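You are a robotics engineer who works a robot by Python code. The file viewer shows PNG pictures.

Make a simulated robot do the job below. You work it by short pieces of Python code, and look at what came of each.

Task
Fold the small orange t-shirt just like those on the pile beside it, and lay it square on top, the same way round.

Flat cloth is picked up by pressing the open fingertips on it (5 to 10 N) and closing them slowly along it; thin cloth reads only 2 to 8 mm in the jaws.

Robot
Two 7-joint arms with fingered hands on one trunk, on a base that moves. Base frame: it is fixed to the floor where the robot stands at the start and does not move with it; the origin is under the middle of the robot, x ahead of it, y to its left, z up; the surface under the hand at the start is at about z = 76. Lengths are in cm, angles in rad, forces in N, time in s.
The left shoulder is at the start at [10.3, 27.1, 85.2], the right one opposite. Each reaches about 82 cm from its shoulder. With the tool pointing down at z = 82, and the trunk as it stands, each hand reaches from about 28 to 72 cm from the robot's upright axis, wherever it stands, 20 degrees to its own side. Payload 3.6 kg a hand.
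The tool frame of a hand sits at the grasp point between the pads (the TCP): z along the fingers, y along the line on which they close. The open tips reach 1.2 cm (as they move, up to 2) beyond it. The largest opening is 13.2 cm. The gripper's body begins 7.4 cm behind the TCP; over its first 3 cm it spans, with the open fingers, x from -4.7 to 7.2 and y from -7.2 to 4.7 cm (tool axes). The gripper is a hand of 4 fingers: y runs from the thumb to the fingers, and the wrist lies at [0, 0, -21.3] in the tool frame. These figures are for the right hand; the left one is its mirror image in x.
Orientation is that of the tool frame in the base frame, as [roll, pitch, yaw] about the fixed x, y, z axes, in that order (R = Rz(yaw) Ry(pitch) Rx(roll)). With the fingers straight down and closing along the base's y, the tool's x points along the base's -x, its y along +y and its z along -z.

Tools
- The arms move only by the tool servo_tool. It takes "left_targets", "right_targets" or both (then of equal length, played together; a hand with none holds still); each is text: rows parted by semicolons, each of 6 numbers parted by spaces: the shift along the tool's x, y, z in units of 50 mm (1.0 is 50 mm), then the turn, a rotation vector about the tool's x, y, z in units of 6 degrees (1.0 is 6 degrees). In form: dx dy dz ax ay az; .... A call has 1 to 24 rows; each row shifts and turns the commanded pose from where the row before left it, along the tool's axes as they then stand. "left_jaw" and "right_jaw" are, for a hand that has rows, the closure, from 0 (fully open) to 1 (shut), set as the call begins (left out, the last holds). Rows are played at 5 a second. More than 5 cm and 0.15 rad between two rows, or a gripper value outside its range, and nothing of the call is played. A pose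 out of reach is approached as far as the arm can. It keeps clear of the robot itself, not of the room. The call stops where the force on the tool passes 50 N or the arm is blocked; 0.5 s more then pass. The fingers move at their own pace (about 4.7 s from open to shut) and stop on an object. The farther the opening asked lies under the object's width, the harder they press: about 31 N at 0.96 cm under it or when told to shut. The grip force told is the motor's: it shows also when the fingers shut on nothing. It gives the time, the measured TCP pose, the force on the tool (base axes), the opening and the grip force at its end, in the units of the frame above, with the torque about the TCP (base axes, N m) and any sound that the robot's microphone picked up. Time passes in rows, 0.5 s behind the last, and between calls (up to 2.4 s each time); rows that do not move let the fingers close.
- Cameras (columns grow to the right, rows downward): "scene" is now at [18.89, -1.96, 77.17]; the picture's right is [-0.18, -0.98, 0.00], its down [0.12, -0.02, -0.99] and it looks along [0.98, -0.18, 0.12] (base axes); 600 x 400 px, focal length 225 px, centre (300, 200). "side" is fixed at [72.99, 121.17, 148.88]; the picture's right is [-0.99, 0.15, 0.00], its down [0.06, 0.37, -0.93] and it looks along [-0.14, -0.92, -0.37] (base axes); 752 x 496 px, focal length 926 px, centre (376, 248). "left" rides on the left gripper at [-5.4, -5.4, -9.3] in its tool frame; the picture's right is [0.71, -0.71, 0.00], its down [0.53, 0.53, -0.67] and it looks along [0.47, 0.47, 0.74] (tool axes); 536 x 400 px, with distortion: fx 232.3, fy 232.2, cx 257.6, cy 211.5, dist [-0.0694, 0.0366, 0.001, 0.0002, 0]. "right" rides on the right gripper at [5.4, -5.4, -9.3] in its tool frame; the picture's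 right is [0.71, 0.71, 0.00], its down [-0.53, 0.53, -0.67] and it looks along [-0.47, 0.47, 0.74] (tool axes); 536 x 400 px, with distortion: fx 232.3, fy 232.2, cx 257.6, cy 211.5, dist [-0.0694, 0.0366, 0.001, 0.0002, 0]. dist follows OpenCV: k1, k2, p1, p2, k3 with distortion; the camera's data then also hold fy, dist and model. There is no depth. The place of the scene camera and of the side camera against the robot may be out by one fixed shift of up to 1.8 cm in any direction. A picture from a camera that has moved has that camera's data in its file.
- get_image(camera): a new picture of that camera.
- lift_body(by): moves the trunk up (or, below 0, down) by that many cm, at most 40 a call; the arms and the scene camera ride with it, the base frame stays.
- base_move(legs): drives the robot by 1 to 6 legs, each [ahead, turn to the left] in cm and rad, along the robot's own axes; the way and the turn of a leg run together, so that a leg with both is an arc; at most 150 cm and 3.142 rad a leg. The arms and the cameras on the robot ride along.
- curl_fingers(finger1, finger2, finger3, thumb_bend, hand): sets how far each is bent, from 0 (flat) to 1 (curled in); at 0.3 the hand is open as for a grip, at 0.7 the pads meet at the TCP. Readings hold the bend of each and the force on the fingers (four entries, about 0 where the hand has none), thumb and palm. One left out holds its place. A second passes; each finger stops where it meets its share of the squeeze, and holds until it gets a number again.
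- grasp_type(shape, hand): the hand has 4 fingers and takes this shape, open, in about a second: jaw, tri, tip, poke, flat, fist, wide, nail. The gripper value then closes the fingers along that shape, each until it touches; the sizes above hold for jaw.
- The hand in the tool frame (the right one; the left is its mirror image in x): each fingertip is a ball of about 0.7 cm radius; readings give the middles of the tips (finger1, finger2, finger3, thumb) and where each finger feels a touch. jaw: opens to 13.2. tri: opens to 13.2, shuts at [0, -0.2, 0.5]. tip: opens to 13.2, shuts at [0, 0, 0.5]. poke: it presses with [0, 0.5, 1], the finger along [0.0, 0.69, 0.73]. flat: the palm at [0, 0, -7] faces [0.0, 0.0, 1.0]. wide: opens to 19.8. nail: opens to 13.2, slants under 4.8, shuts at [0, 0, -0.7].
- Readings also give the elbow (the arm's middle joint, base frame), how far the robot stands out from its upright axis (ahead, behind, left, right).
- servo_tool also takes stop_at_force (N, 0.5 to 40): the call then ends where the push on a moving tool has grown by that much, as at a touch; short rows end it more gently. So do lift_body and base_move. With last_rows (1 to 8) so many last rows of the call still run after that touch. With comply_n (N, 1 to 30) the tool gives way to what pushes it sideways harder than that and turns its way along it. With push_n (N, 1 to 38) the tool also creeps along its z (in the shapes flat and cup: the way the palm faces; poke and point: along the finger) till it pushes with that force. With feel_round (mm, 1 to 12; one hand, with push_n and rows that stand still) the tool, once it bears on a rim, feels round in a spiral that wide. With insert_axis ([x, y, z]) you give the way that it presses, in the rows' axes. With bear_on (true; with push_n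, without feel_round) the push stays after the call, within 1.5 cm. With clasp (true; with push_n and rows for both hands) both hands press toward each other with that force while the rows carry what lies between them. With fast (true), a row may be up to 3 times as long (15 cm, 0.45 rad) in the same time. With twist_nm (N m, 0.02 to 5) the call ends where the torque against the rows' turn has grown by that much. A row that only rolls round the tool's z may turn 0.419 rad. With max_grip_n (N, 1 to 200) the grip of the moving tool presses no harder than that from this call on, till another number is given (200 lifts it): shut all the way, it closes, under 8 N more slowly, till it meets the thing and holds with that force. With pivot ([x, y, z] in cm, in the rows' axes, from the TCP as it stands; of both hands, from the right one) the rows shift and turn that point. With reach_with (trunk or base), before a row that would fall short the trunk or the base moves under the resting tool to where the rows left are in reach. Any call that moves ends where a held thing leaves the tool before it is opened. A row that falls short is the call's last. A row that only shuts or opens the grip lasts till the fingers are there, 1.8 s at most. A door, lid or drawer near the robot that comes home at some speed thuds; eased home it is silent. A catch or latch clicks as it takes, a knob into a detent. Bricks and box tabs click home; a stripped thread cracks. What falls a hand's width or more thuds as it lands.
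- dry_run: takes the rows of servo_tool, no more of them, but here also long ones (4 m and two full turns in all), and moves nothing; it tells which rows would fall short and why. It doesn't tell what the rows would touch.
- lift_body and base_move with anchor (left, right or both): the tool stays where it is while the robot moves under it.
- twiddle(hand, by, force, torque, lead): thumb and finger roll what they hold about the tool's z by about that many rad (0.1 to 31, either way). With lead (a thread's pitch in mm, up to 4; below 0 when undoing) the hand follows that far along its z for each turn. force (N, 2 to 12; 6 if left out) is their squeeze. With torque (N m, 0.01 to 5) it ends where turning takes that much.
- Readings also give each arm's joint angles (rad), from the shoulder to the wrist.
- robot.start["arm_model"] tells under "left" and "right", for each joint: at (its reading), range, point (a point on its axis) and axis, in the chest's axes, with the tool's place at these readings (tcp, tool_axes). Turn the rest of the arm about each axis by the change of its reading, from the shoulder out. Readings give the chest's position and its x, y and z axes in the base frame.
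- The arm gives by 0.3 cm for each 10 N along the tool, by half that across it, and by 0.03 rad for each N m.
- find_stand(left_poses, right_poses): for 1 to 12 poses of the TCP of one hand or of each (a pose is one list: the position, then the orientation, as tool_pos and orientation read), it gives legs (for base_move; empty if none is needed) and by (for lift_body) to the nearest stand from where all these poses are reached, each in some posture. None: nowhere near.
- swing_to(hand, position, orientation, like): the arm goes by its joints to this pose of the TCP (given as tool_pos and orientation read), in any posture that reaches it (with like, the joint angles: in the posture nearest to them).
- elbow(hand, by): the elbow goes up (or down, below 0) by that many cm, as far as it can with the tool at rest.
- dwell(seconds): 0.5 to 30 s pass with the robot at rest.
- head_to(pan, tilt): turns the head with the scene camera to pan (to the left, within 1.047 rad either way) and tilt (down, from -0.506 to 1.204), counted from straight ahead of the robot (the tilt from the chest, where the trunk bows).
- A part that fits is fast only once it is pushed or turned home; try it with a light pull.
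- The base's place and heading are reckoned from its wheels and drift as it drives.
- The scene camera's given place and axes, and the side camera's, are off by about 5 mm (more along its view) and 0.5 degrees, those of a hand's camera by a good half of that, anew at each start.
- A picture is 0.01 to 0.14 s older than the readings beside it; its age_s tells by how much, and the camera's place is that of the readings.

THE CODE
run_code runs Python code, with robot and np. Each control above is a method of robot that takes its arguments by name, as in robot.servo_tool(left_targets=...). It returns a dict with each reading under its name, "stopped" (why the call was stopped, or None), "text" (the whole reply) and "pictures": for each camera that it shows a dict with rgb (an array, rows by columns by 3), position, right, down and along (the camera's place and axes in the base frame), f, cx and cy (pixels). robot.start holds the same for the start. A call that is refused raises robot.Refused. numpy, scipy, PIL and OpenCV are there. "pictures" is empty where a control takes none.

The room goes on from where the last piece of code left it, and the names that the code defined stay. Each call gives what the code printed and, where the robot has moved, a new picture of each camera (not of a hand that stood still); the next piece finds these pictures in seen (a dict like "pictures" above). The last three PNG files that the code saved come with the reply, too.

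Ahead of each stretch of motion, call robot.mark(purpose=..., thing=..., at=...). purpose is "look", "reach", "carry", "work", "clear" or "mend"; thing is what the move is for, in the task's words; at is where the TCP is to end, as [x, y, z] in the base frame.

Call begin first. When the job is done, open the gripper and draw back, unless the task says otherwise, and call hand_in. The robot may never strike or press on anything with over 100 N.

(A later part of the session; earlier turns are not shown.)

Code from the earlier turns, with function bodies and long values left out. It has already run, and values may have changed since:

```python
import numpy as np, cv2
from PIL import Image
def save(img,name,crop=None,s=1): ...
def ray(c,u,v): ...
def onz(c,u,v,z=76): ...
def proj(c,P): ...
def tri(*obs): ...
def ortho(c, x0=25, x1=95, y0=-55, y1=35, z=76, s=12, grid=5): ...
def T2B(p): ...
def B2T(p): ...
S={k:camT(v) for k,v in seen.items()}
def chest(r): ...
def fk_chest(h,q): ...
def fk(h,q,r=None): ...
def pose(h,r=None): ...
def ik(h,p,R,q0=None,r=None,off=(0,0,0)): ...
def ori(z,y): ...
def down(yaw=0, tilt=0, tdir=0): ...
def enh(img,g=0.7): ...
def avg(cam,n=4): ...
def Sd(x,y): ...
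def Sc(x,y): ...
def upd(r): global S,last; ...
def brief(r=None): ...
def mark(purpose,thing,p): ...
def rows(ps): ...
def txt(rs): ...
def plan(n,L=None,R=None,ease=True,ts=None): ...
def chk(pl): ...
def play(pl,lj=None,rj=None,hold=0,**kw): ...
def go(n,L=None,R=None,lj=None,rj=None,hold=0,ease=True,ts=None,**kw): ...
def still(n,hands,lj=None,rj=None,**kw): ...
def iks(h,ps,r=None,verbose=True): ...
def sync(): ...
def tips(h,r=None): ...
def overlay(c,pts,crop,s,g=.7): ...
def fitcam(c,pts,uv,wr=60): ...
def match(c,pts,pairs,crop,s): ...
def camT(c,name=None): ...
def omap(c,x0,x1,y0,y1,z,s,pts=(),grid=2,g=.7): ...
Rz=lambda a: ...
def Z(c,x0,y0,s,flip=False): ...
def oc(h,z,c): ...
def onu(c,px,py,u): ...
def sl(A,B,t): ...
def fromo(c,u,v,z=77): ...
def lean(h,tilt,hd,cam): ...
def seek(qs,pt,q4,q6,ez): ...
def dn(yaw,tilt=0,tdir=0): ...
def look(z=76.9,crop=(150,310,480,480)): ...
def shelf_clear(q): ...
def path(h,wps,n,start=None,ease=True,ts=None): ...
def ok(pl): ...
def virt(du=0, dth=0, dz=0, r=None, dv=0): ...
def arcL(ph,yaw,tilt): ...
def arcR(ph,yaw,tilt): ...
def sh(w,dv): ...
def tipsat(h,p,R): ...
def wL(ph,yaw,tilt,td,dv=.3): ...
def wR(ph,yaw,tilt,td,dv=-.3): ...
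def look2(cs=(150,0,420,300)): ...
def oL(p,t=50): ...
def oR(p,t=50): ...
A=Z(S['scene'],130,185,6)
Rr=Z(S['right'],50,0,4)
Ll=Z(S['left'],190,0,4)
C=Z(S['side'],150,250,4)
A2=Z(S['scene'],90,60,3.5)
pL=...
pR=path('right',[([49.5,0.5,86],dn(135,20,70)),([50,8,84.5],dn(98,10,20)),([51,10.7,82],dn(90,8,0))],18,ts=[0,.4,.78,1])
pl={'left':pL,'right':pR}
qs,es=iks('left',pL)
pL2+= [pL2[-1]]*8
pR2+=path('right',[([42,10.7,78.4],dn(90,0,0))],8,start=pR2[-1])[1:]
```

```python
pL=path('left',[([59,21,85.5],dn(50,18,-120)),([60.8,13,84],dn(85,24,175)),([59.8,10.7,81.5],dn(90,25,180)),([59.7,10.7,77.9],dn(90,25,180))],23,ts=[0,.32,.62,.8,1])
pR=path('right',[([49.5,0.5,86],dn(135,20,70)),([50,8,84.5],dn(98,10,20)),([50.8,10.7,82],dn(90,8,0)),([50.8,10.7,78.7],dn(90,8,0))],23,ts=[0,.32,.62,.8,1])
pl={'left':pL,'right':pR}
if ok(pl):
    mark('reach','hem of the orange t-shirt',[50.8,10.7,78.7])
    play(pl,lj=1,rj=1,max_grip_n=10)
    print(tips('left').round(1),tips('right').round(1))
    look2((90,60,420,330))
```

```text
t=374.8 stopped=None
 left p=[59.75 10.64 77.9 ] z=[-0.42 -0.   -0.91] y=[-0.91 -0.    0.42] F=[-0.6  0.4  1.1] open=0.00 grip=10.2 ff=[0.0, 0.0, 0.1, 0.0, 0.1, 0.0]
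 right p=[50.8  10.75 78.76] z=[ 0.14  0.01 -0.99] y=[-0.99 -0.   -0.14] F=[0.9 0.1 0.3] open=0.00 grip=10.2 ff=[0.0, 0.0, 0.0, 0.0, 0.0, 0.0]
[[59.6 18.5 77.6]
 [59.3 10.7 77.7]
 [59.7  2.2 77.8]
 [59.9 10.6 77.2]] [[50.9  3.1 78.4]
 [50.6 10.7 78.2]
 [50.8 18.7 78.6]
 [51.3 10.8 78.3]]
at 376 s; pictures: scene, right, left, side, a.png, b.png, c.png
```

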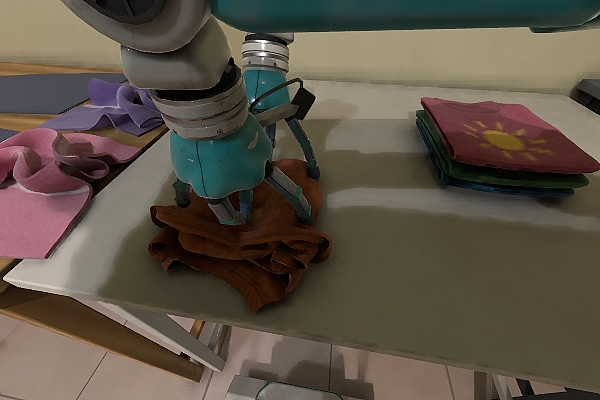

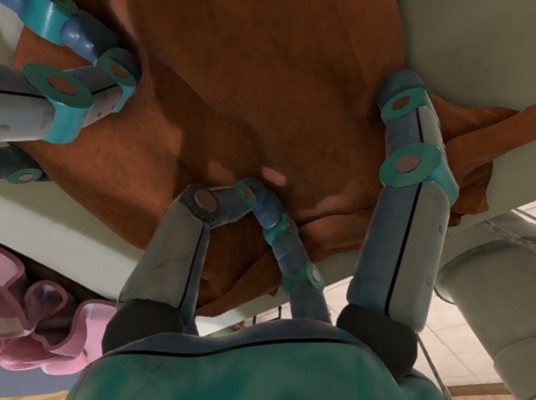

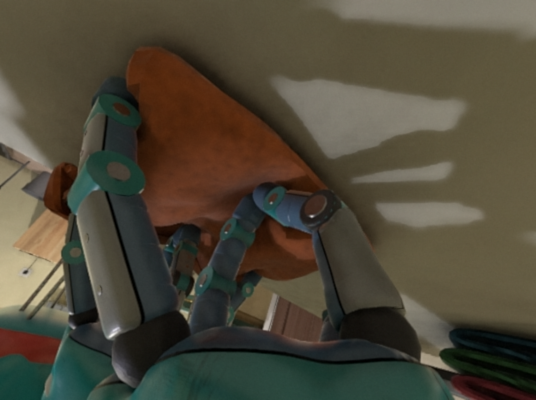

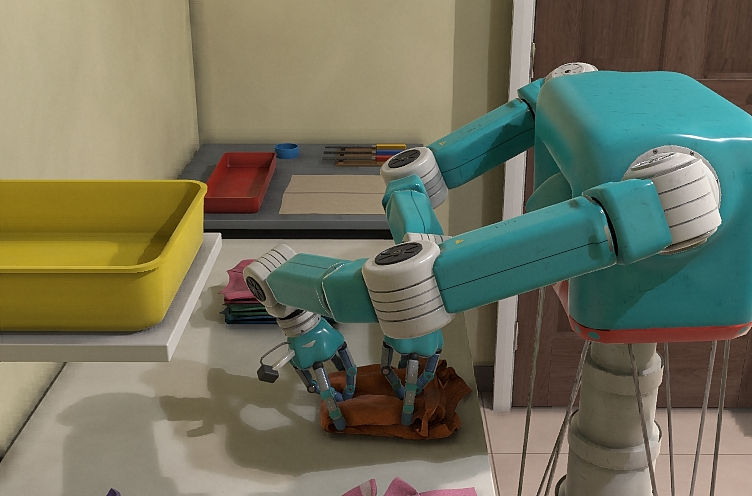

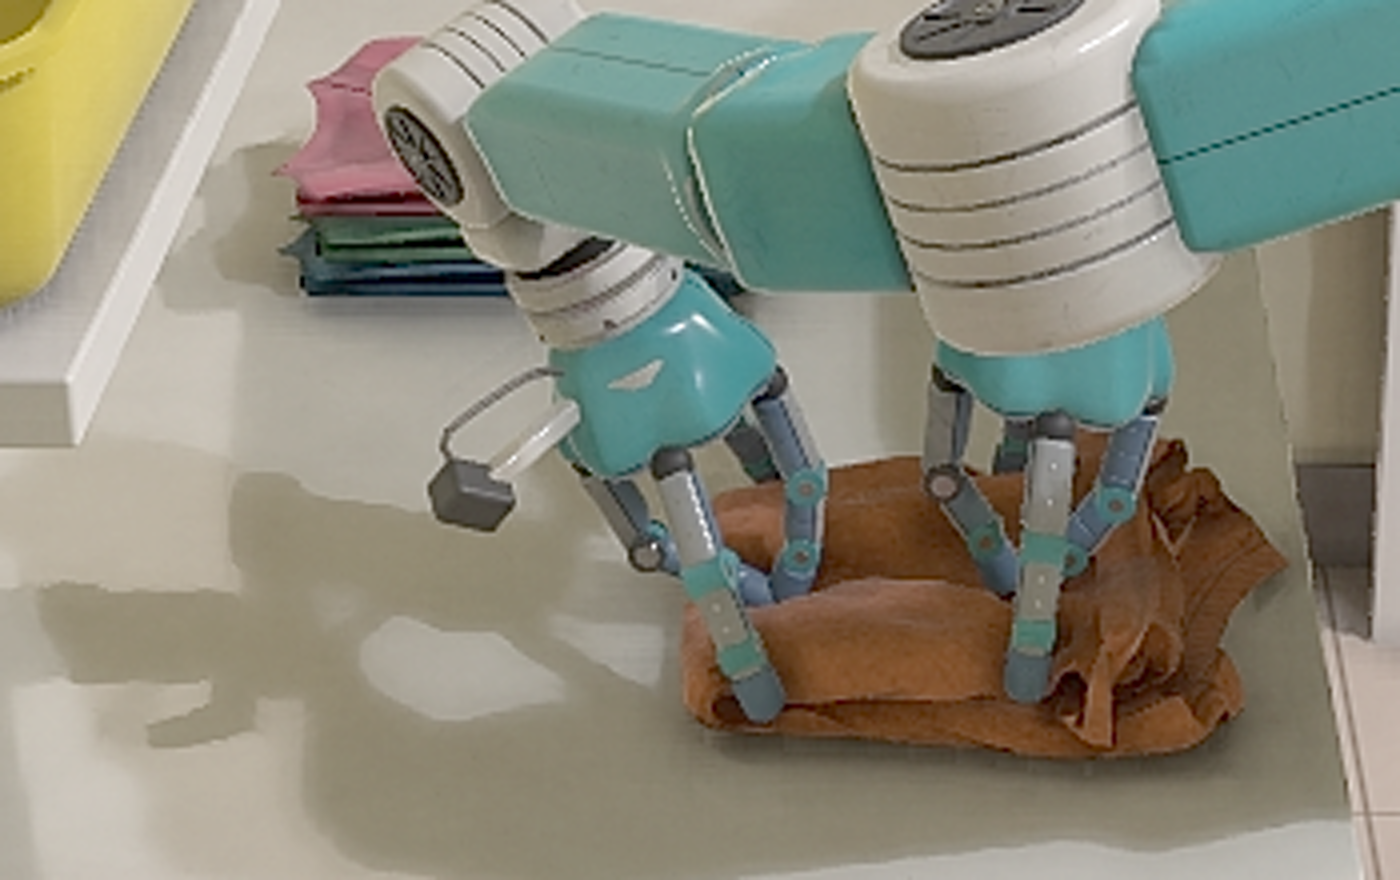

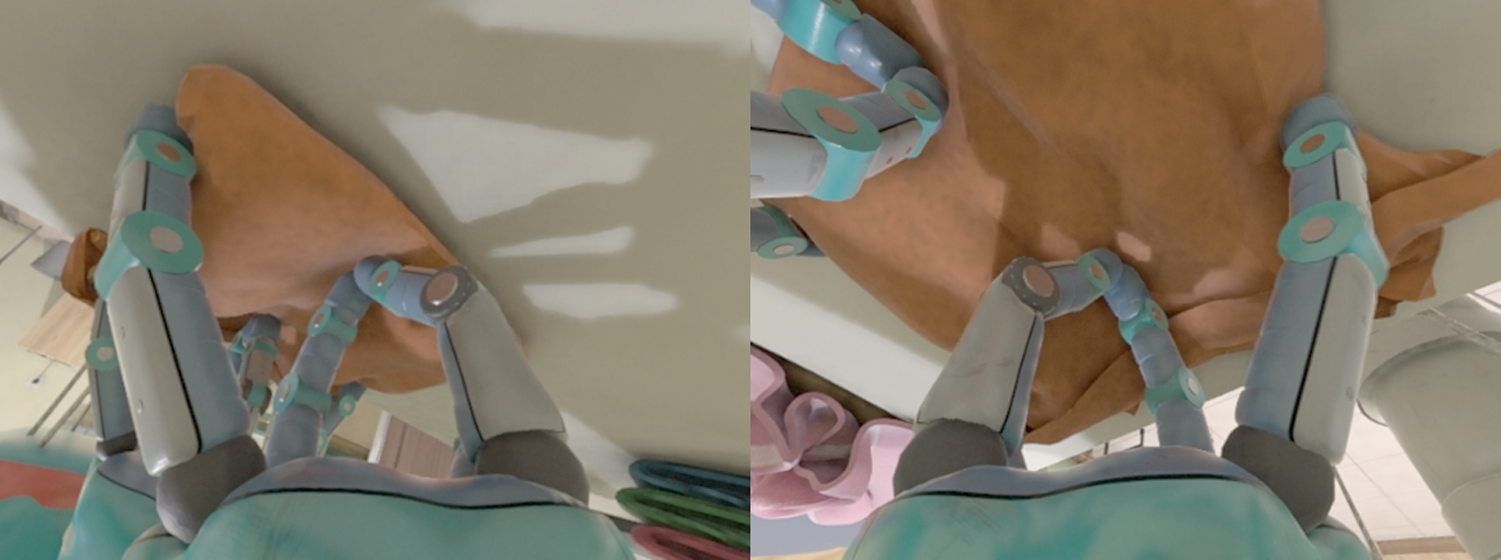

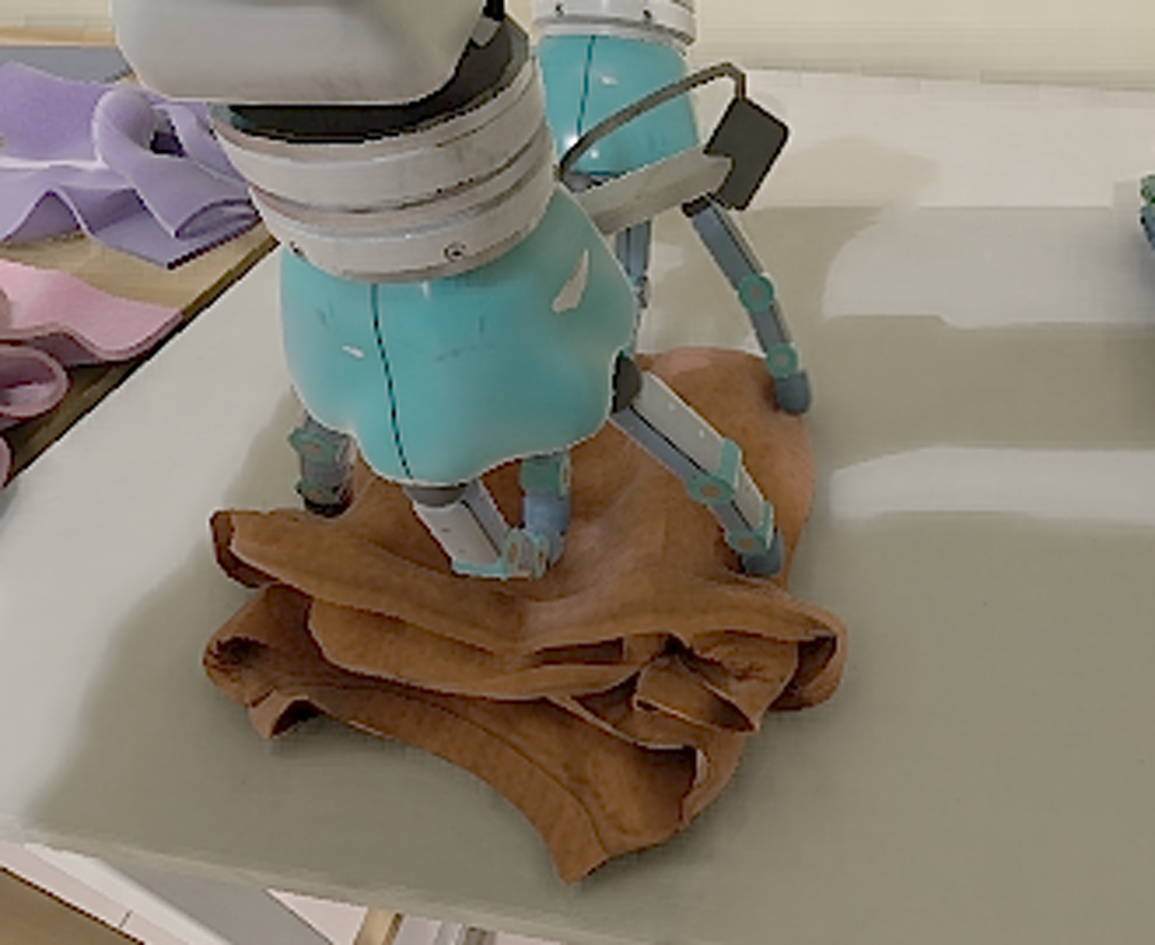

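```python
pL=path('left',[([59.7,10.65,77.72],None),([59.7,10.65,77.72],None)],13,ts=[0,.15,1])
pR=path('right',[([49.8,10.7,78.7],dn(90,7,0)),([46.5,10.7,78.8],dn(90,4,0)),([43.3,10.7,79.0],dn(90,0,0))],13,ts=[0,.2,.6,1])
pl={'left':pL,'right':pR}
if ok(pl):
    mark('work','hem of the orange t-shirt',[43.3,10.7,79.0])
    play(pl)
    look2((90,60,420,330))
```

```text
t=378.5 stopped=None
 left p=[59.7  10.7  77.78] z=[-0.42 -0.   -0.91] y=[-0.91 -0.    0.42] F=[-0.2  0.3  3.1] open=0.00 grip=9.6 ff=[0.1, 0.0, 0.1, 0.0, 0.1, 0.0]
 right p=[43.31 10.74 79.01] z=[ 0.  0. -1.] y=[-1.  0. -0.] F=[1.2 0.5 0.1] open=0.00 grip=9.8 ff=[0.0, 0.1, 0.0, 0.1, 0.1, 0.1]
at 379 s; pictures: scene, right, side, a.png, b.png, c.png
```

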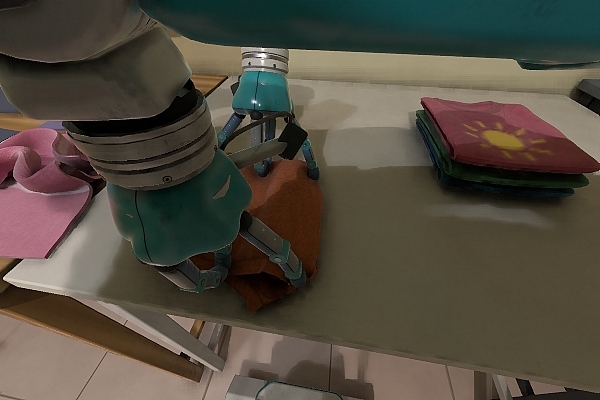

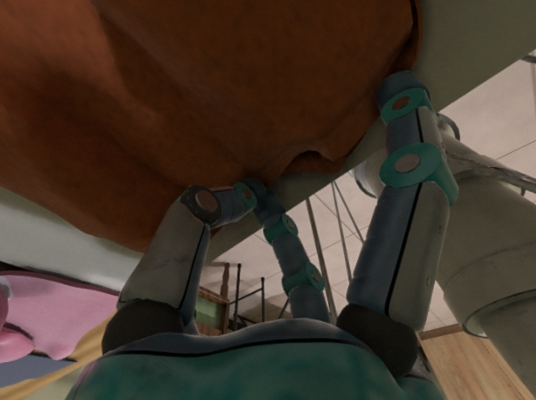

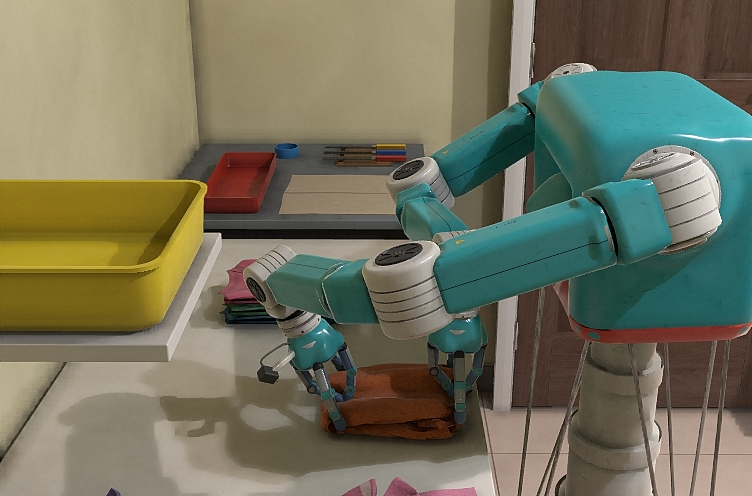

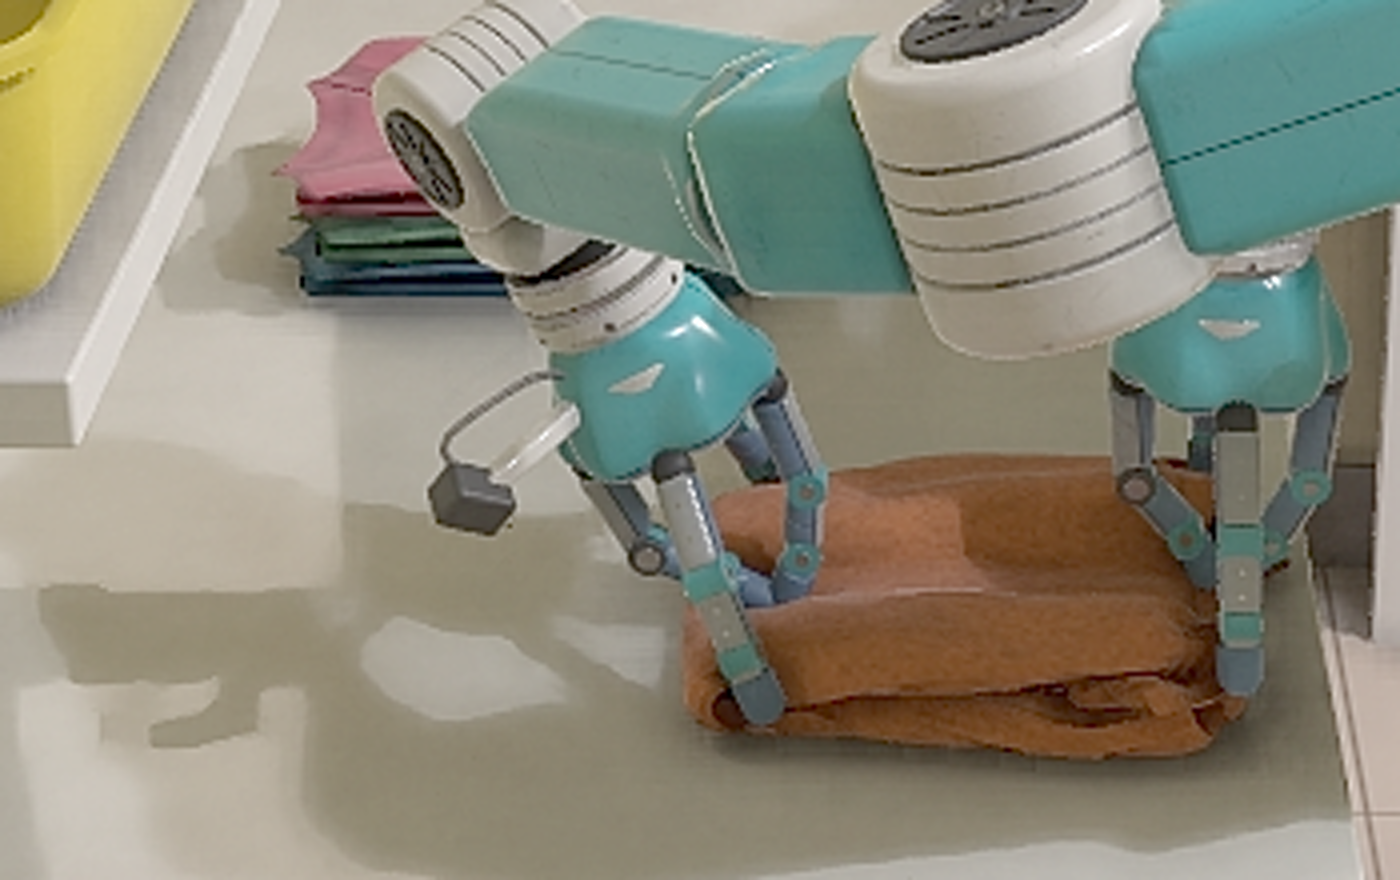

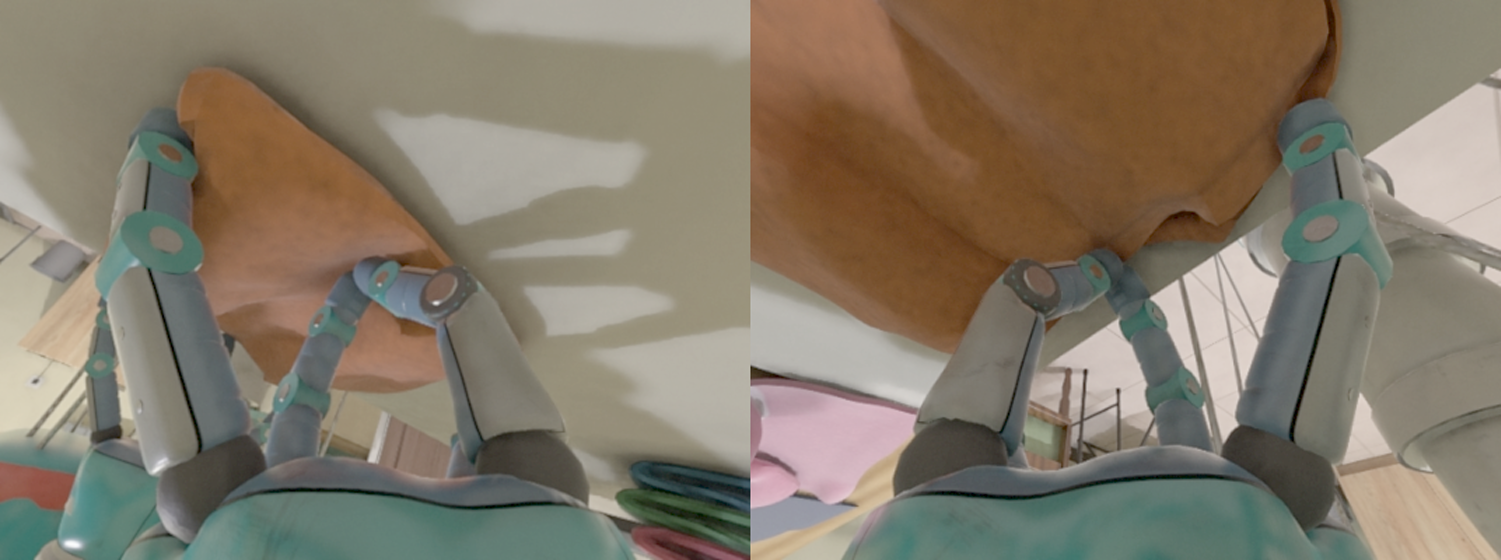

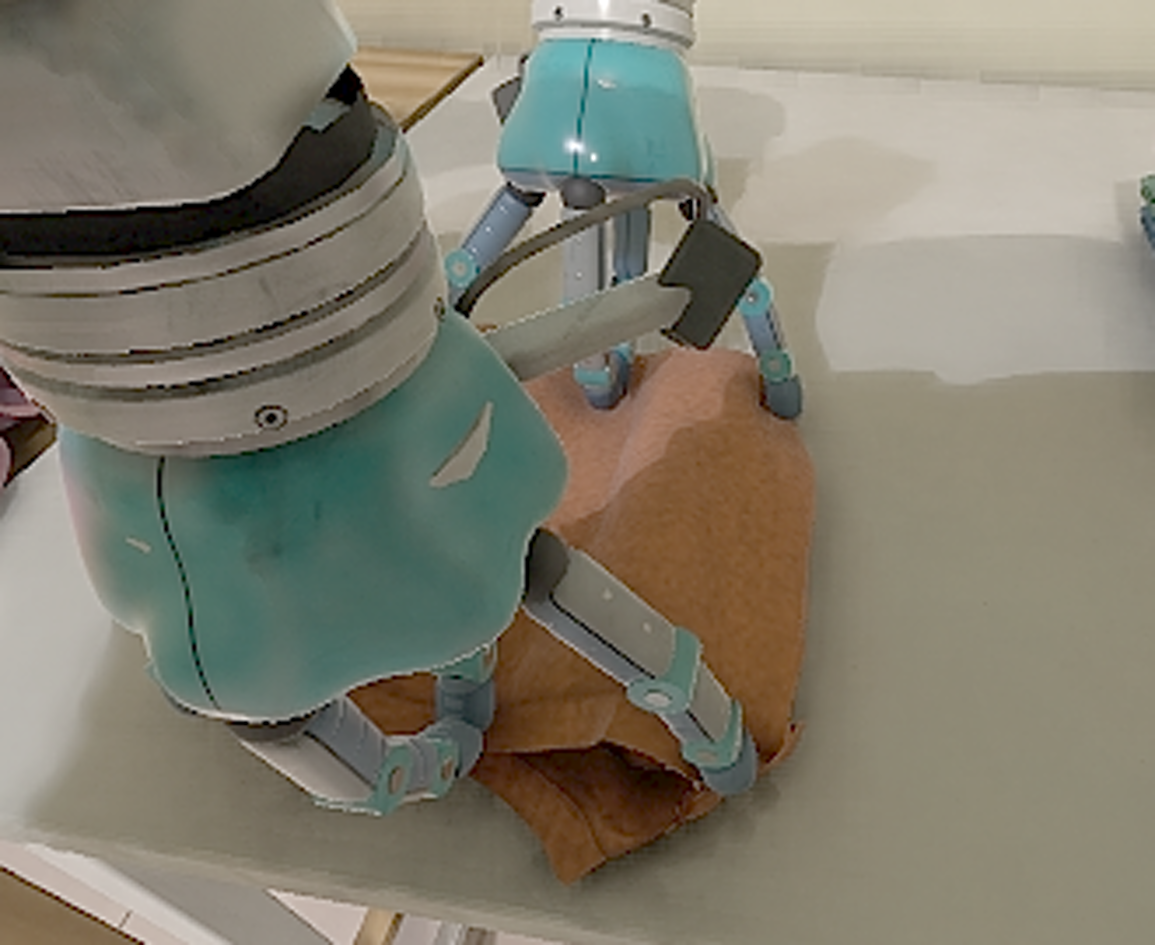

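```python
pL=path('left',[([59.9,10.9,81.3],dn(91,24,180)),([60.8,17.5,83.5],dn(104,10,180)),([60.8,17.6,82.0],dn(110))],17,ts=[0,.22,.65,1])
pR=path('right',[([42.8,10.6,82.5],dn(90)),([49,3.8,85],dn(94)),([60.3,3.7,82.5],dn(98))],17,ts=[0,.22,.55,1])
pl={'left':pL,'right':pR}
if ok(pl):
    mark('reach','folded orange t-shirt',[60.3,3.7,78.1])
    play(pl,lj=.69,rj=.69)
    print(tips('left').round(1),tips('right').round(1))
    look2((90,30,420,330))
    a=omap(S['right'],52,68,-4,12,78,40,pts=[t[:2] for t in tips('right')],grid=2,g=.5); b=omap(S['left'],52,68,10,26,78,40,pts=[t[:2] for t in tips('left')],grid=2,g=.5)
    Image.fromarray(np.hstack([b,a])).save('b.png')
```

```text
t=382.4 stopped=None
 left p=[60.79 17.67 81.89] z=[-0.01  0.   -1.  ] y=[-0.94 -0.34  0.01] F=[-0.5  0.2 -0.5] open=3.91 grip=0.0 ff=[0.1, 0.1, 0.0, 0.0, 0.0, 0.0]
 right p=[60.37  3.6  82.51] z=[-0. -0. -1.] y=[-0.99 -0.14  0.  ] F=[0.6 0.4 0. ] open=4.13 grip=0.1 ff=[0.1, 0.0, 0.0, 0.0, 0.0, 0.0]
[[57.5 26.8 83. ]
 [58.3 16.7 81.3]
 [64.2  8.6 82.8]
 [63.3 18.6 81.4]] [[61.6 -5.8 83.4]
 [57.7  3.3 82. ]
 [59.  12.7 83.1]
 [63.   4.  82. ]]
at 382 s; pictures: scene, right, left, side, a.png, c.png, b.png
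```

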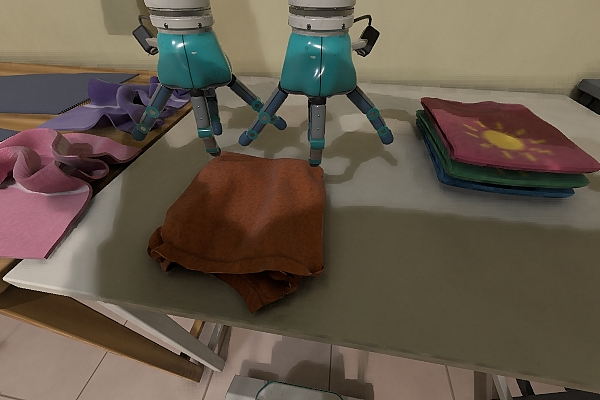

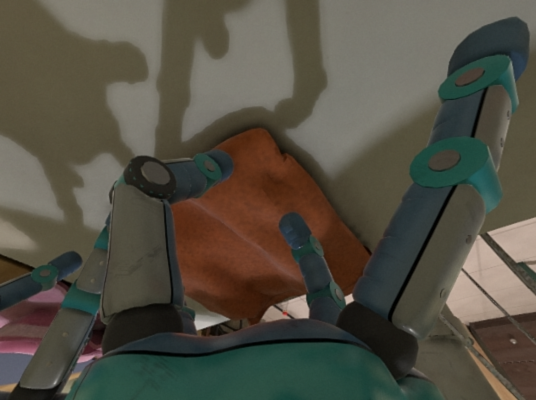

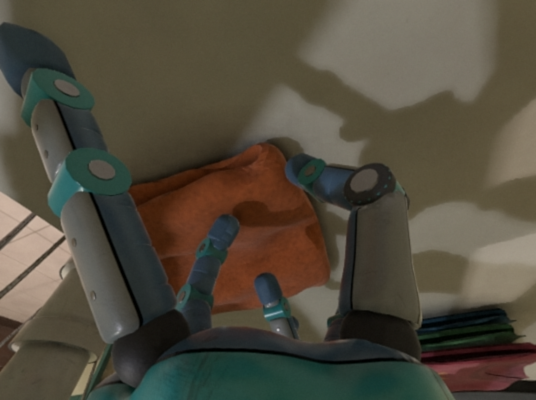

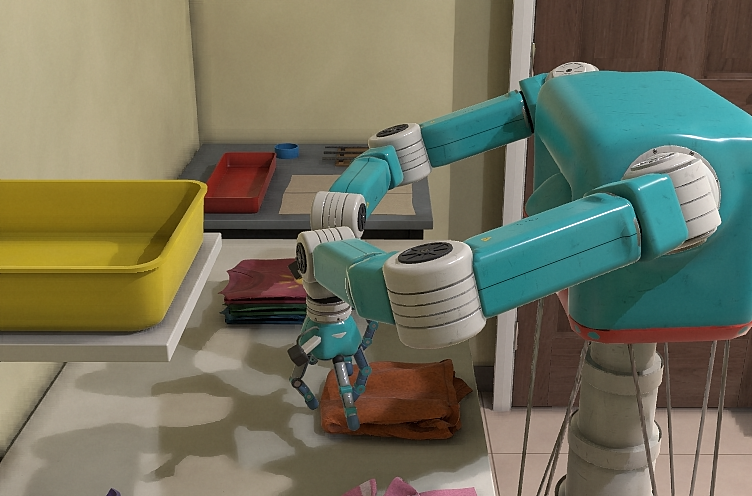

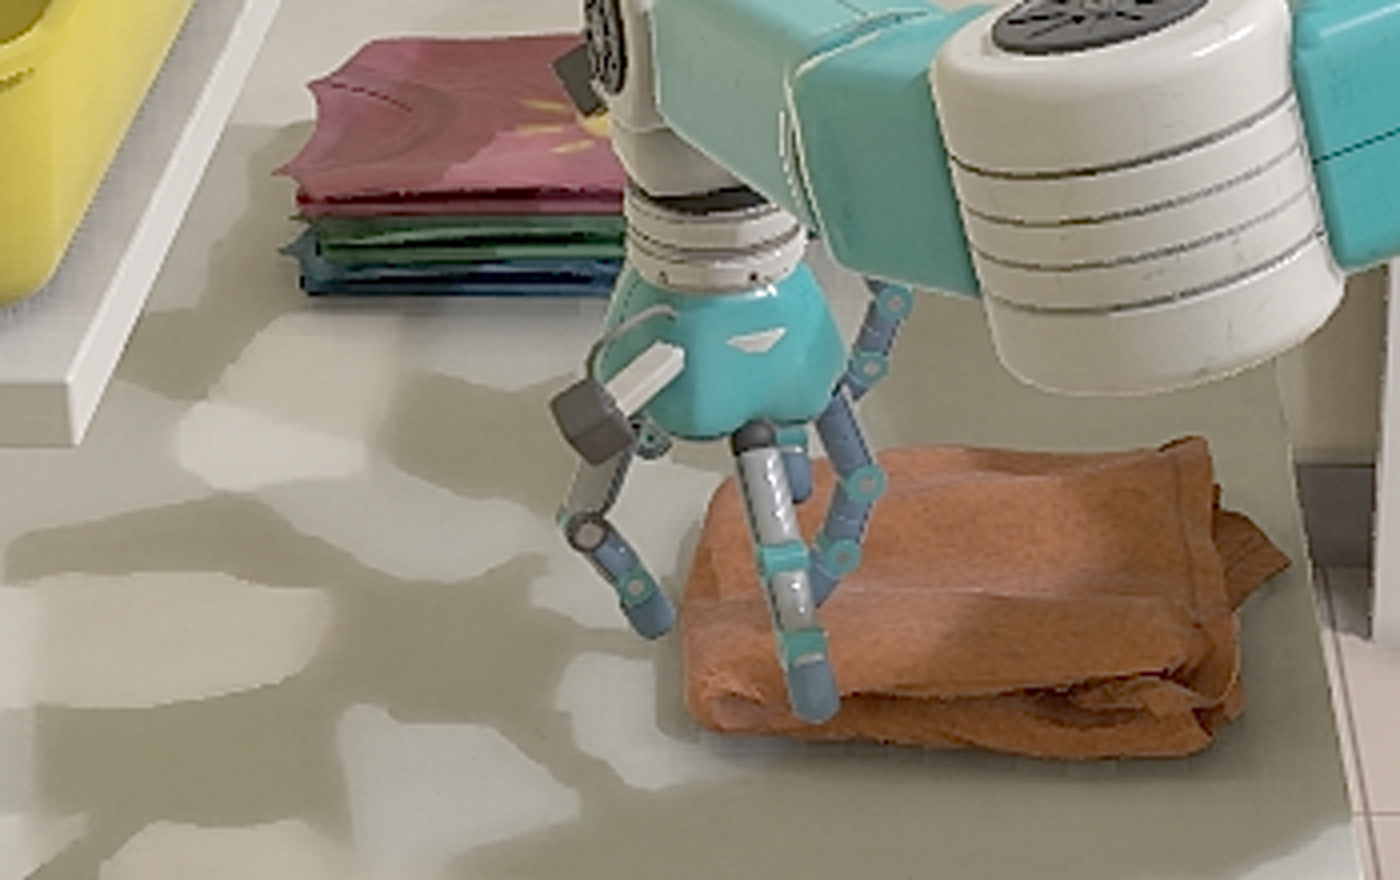

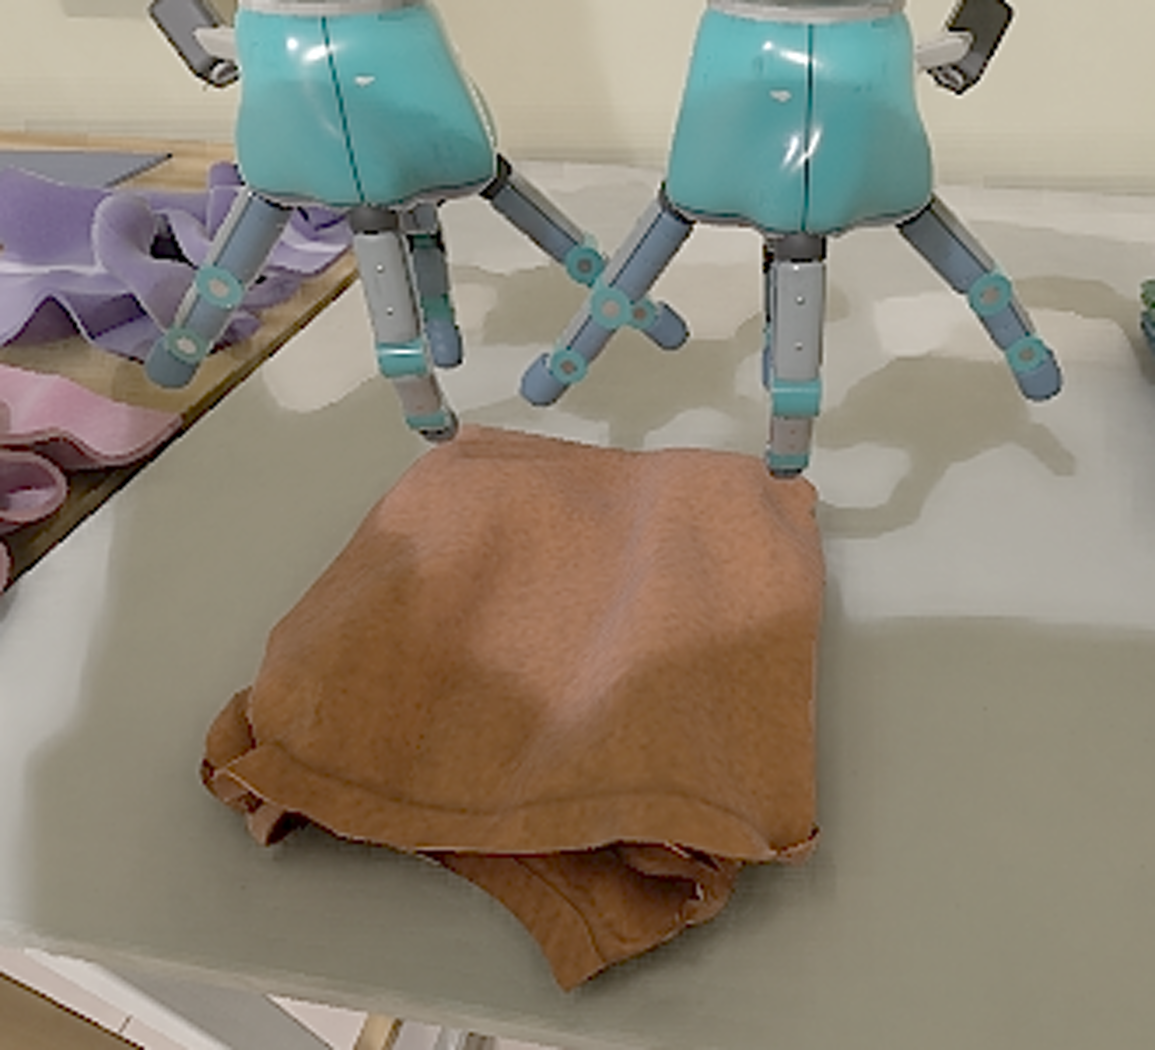

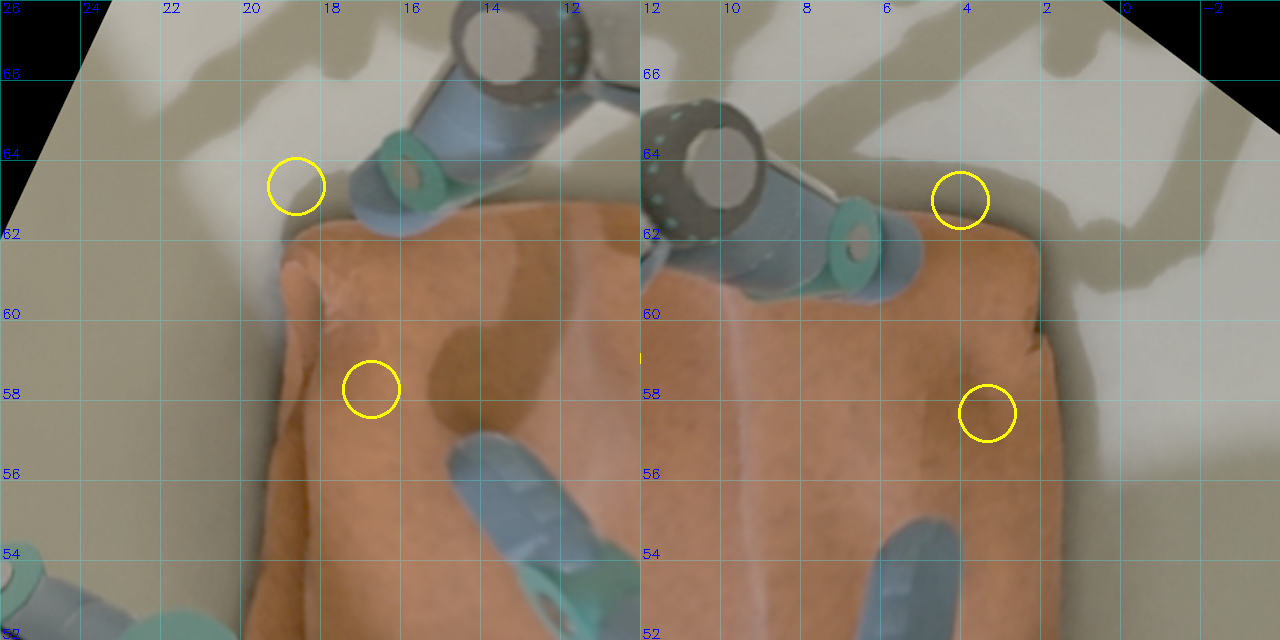

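```python
pl=plan(6,L=[([61.3,17.0,80.3],dn(110)),([61.3,16.9,77.85],dn(110))],R=[([61.3,4.1,80.7],dn(98)),([61.3,4.15,78.2],dn(98))],ts=[0,.45,1])
if ok(pl):
    play(pl)
    print(tips('left').round(1),tips('right').round(1))
    look2((130,30,400,330))
```

```text
t=384.0 stopped=None
 left p=[61.24 16.82 78.07] z=[-0.   -0.01 -1.  ] y=[-0.94 -0.34  0.  ] F=[-1.5  0.2  5.2] open=4.10 grip=0.1 ff=[0.0, 0.1, 0.0, 0.0, 0.1, 0.0]
 right p=[61.22  4.2  78.33] z=[ 0.  0. -1.] y=[-0.99 -0.14 -0.  ] F=[0.3 0.6 2.2] open=4.18 grip=0.1 ff=[0.0, 0.1, 0.1, 0.0, 0.1, 0.0]
[[57.9 25.9 79.1]
 [58.7 15.9 77.6]
 [64.6  7.8 79. ]
 [63.8 17.7 77.6]] [[62.5 -5.2 79.2]
 [58.5  3.9 77.8]
 [59.9 13.3 79. ]
 [63.8  4.6 77.8]]
at 384 s; pictures: scene, right, left, side, a.png, b.png, c.png
```

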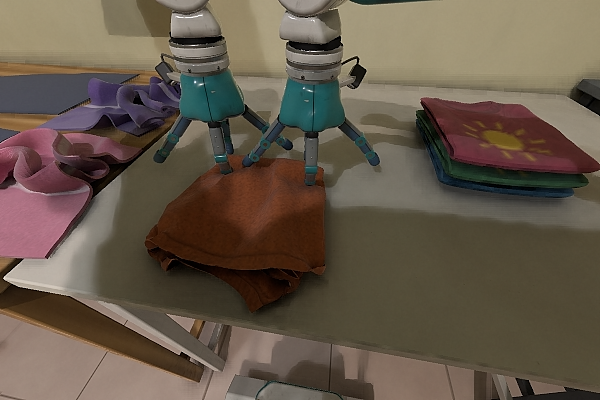

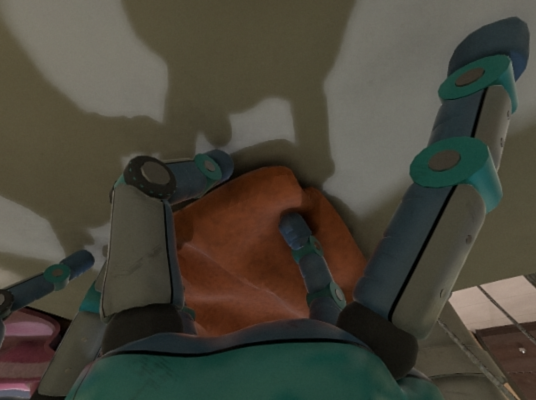

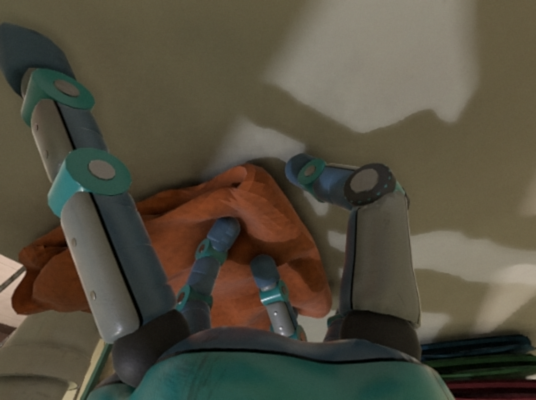

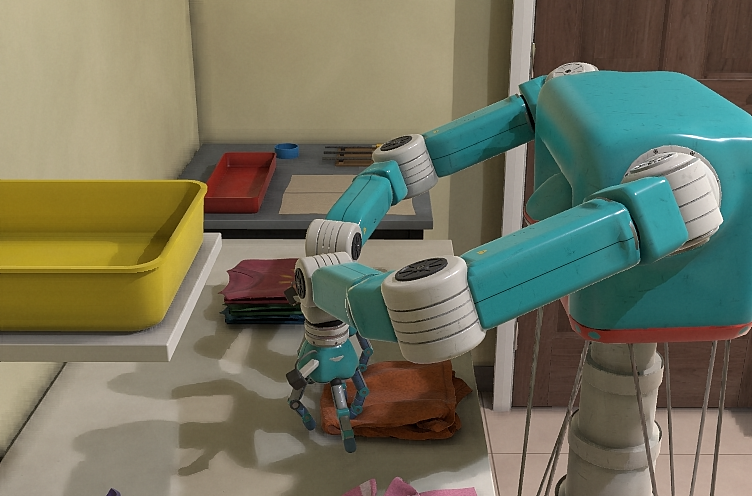

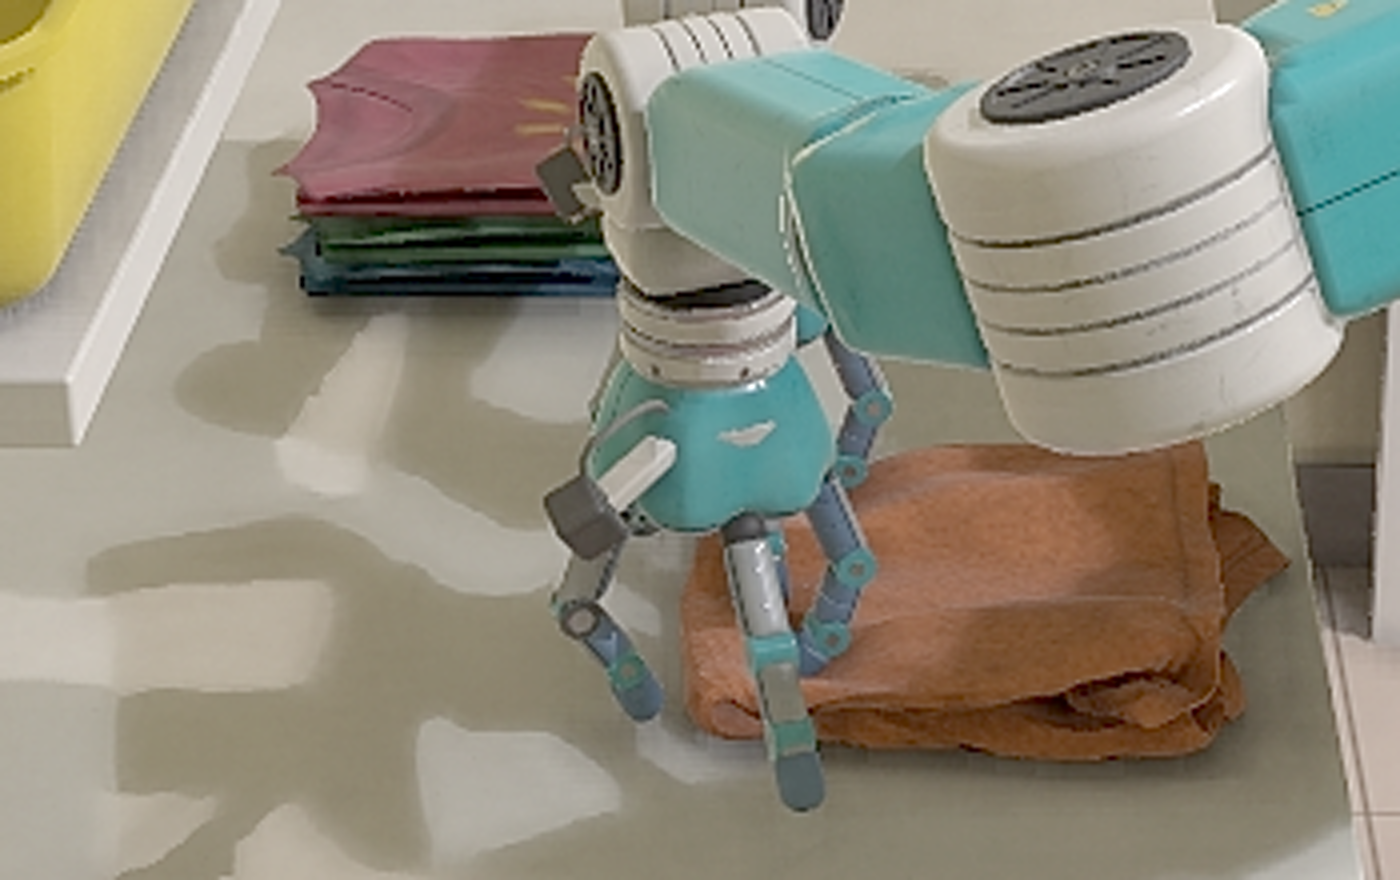

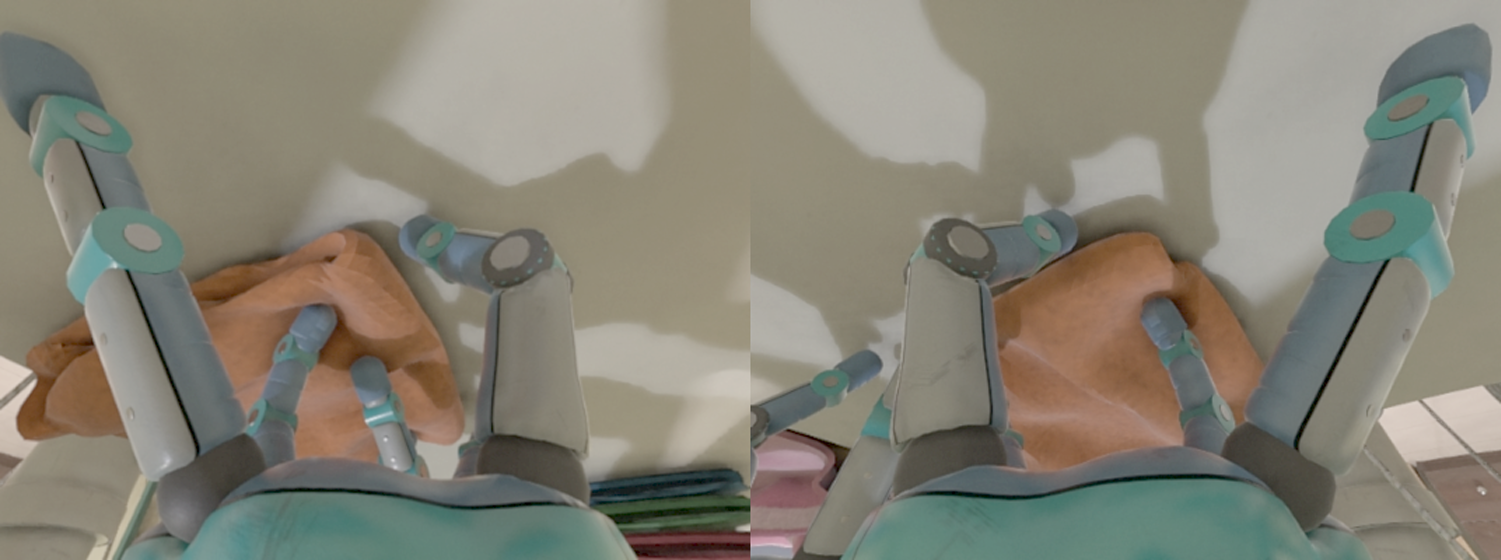

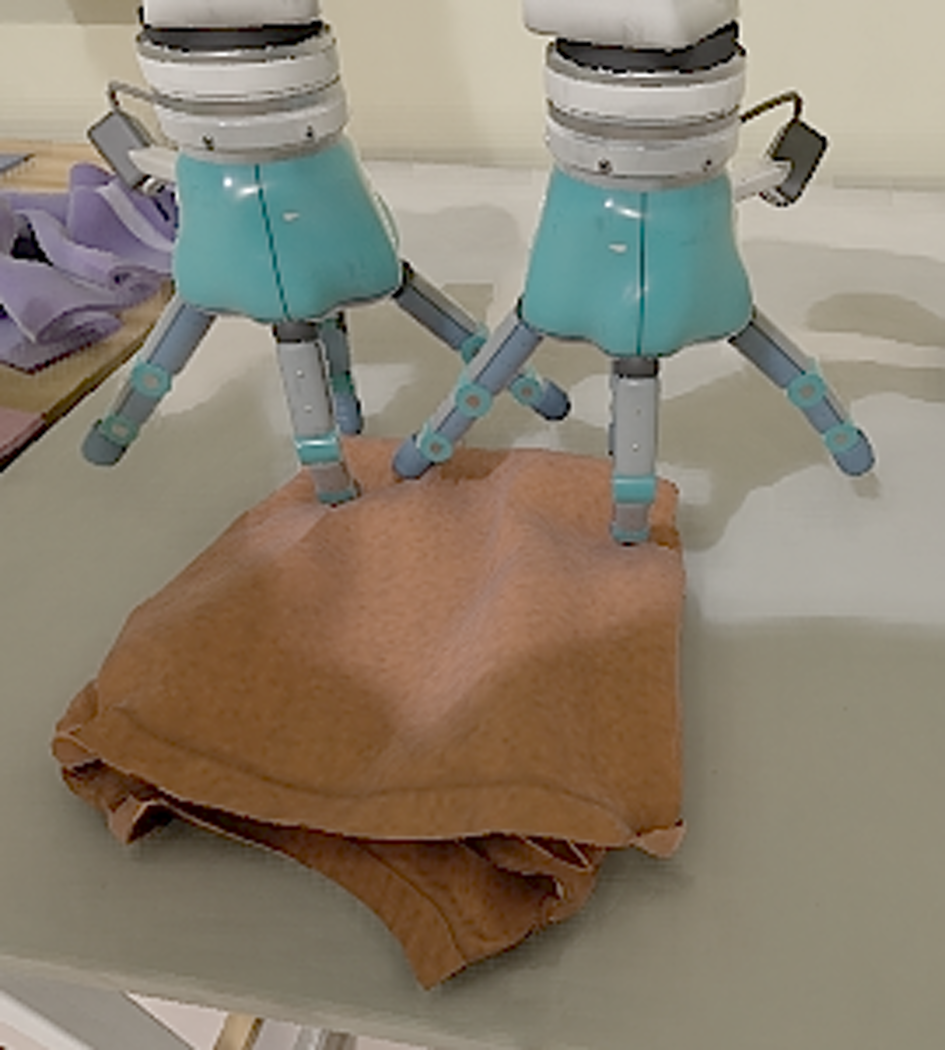

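```python
pl=plan(3,L=[([61.25,16.85,77.62],dn(110,7,200))],R=[([61.25,4.2,77.9],dn(98,7,188))])
if ok(pl):
    mark('work','folded orange t-shirt',[61.25,4.2,77.9])
    play(pl)
    print(tips('left').round(2),tips('right').round(2))
    still(13,['left','right'],lj=1,rj=1,push_n=6,max_grip_n=7)
    still(3,['left','right'],max_grip_n=22)
    print(tips('left').round(2),tips('right').round(2))
    look2((130,30,400,330))
```

```text
t=385.4 stopped=None
 left p=[61.31 16.85 77.75] z=[-0.11 -0.04 -0.99] y=[-0.93 -0.34  0.12] F=[-0.6  1.   7.3] open=4.01 grip=0.0 ff=[0.0, 0.0, 0.0, 0.0, 0.0, 0.0]
 right p=[61.26  4.22 77.96] z=[-0.12 -0.02 -0.99] y=[-0.98 -0.14  0.12] F=[0.8 1.  4.3] open=4.08 grip=0.1 ff=[0.0, 0.1, 0.0, 0.0, 0.0, 0.0]
[[58.08 25.99 78.82]
 [58.84 15.95 77.56]
 [64.82  7.83 78.68]
 [63.79 17.74 77.01]] [[62.69 -5.16 78.83]
 [58.53  3.91 77.81]
 [59.97 13.35 78.6 ]
 [63.8   4.61 77.12]]
t=389.9 stopped=None
 left p=[61.27 16.82 77.66] z=[-0.11 -0.04 -0.99] y=[-0.93 -0.34  0.11] F=[-1.7 -0.4  6.7] open=1.37 grip=6.9 ff=[0.0, 0.0, 0.0, 0.0, 0.0, 0.1]
 right p=[61.19  4.27 77.94] z=[-0.12 -0.02 -0.99] y=[-0.98 -0.14  0.12] F=[-0.2  0.2  5.3] open=1.15 grip=6.8 ff=[0.0, 0.0, 0.0, 0.0, 0.0, 0.0]
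t=391.1 stopped=None
 left p=[61.32 16.81 77.59] z=[-0.1  -0.04 -0.99] y=[-0.93 -0.34  0.11] F=[-0.5 -0.8  4.5] open=1.42 grip=22.2 ff=[0.0, 0.1, 0.1, 0.0, 0.0, 0.0]
 right p=[61.22  4.28 77.89] z=[-0.12 -0.02 -0.99] y=[-0.98 -0.14  0.12] F=[-0.1  0.4  4.8] open=1.13 grip=21.7 ff=[0.0, 0.1, 0.0, 0.0, 0.0, 0.1]
[[58.63 23.97 77.27]
 [59.39 16.03 77.65]
 [63.93  9.63 77.32]
 [61.05 16.71 77.33]] [[62.3  -3.21 77.41]
 [59.43  4.02 77.81]
 [60.04 11.93 77.62]
 [61.05  4.23 77.63]]
at 391 s; pictures: scene, right, left, side, a.png, b.png, c.png
```

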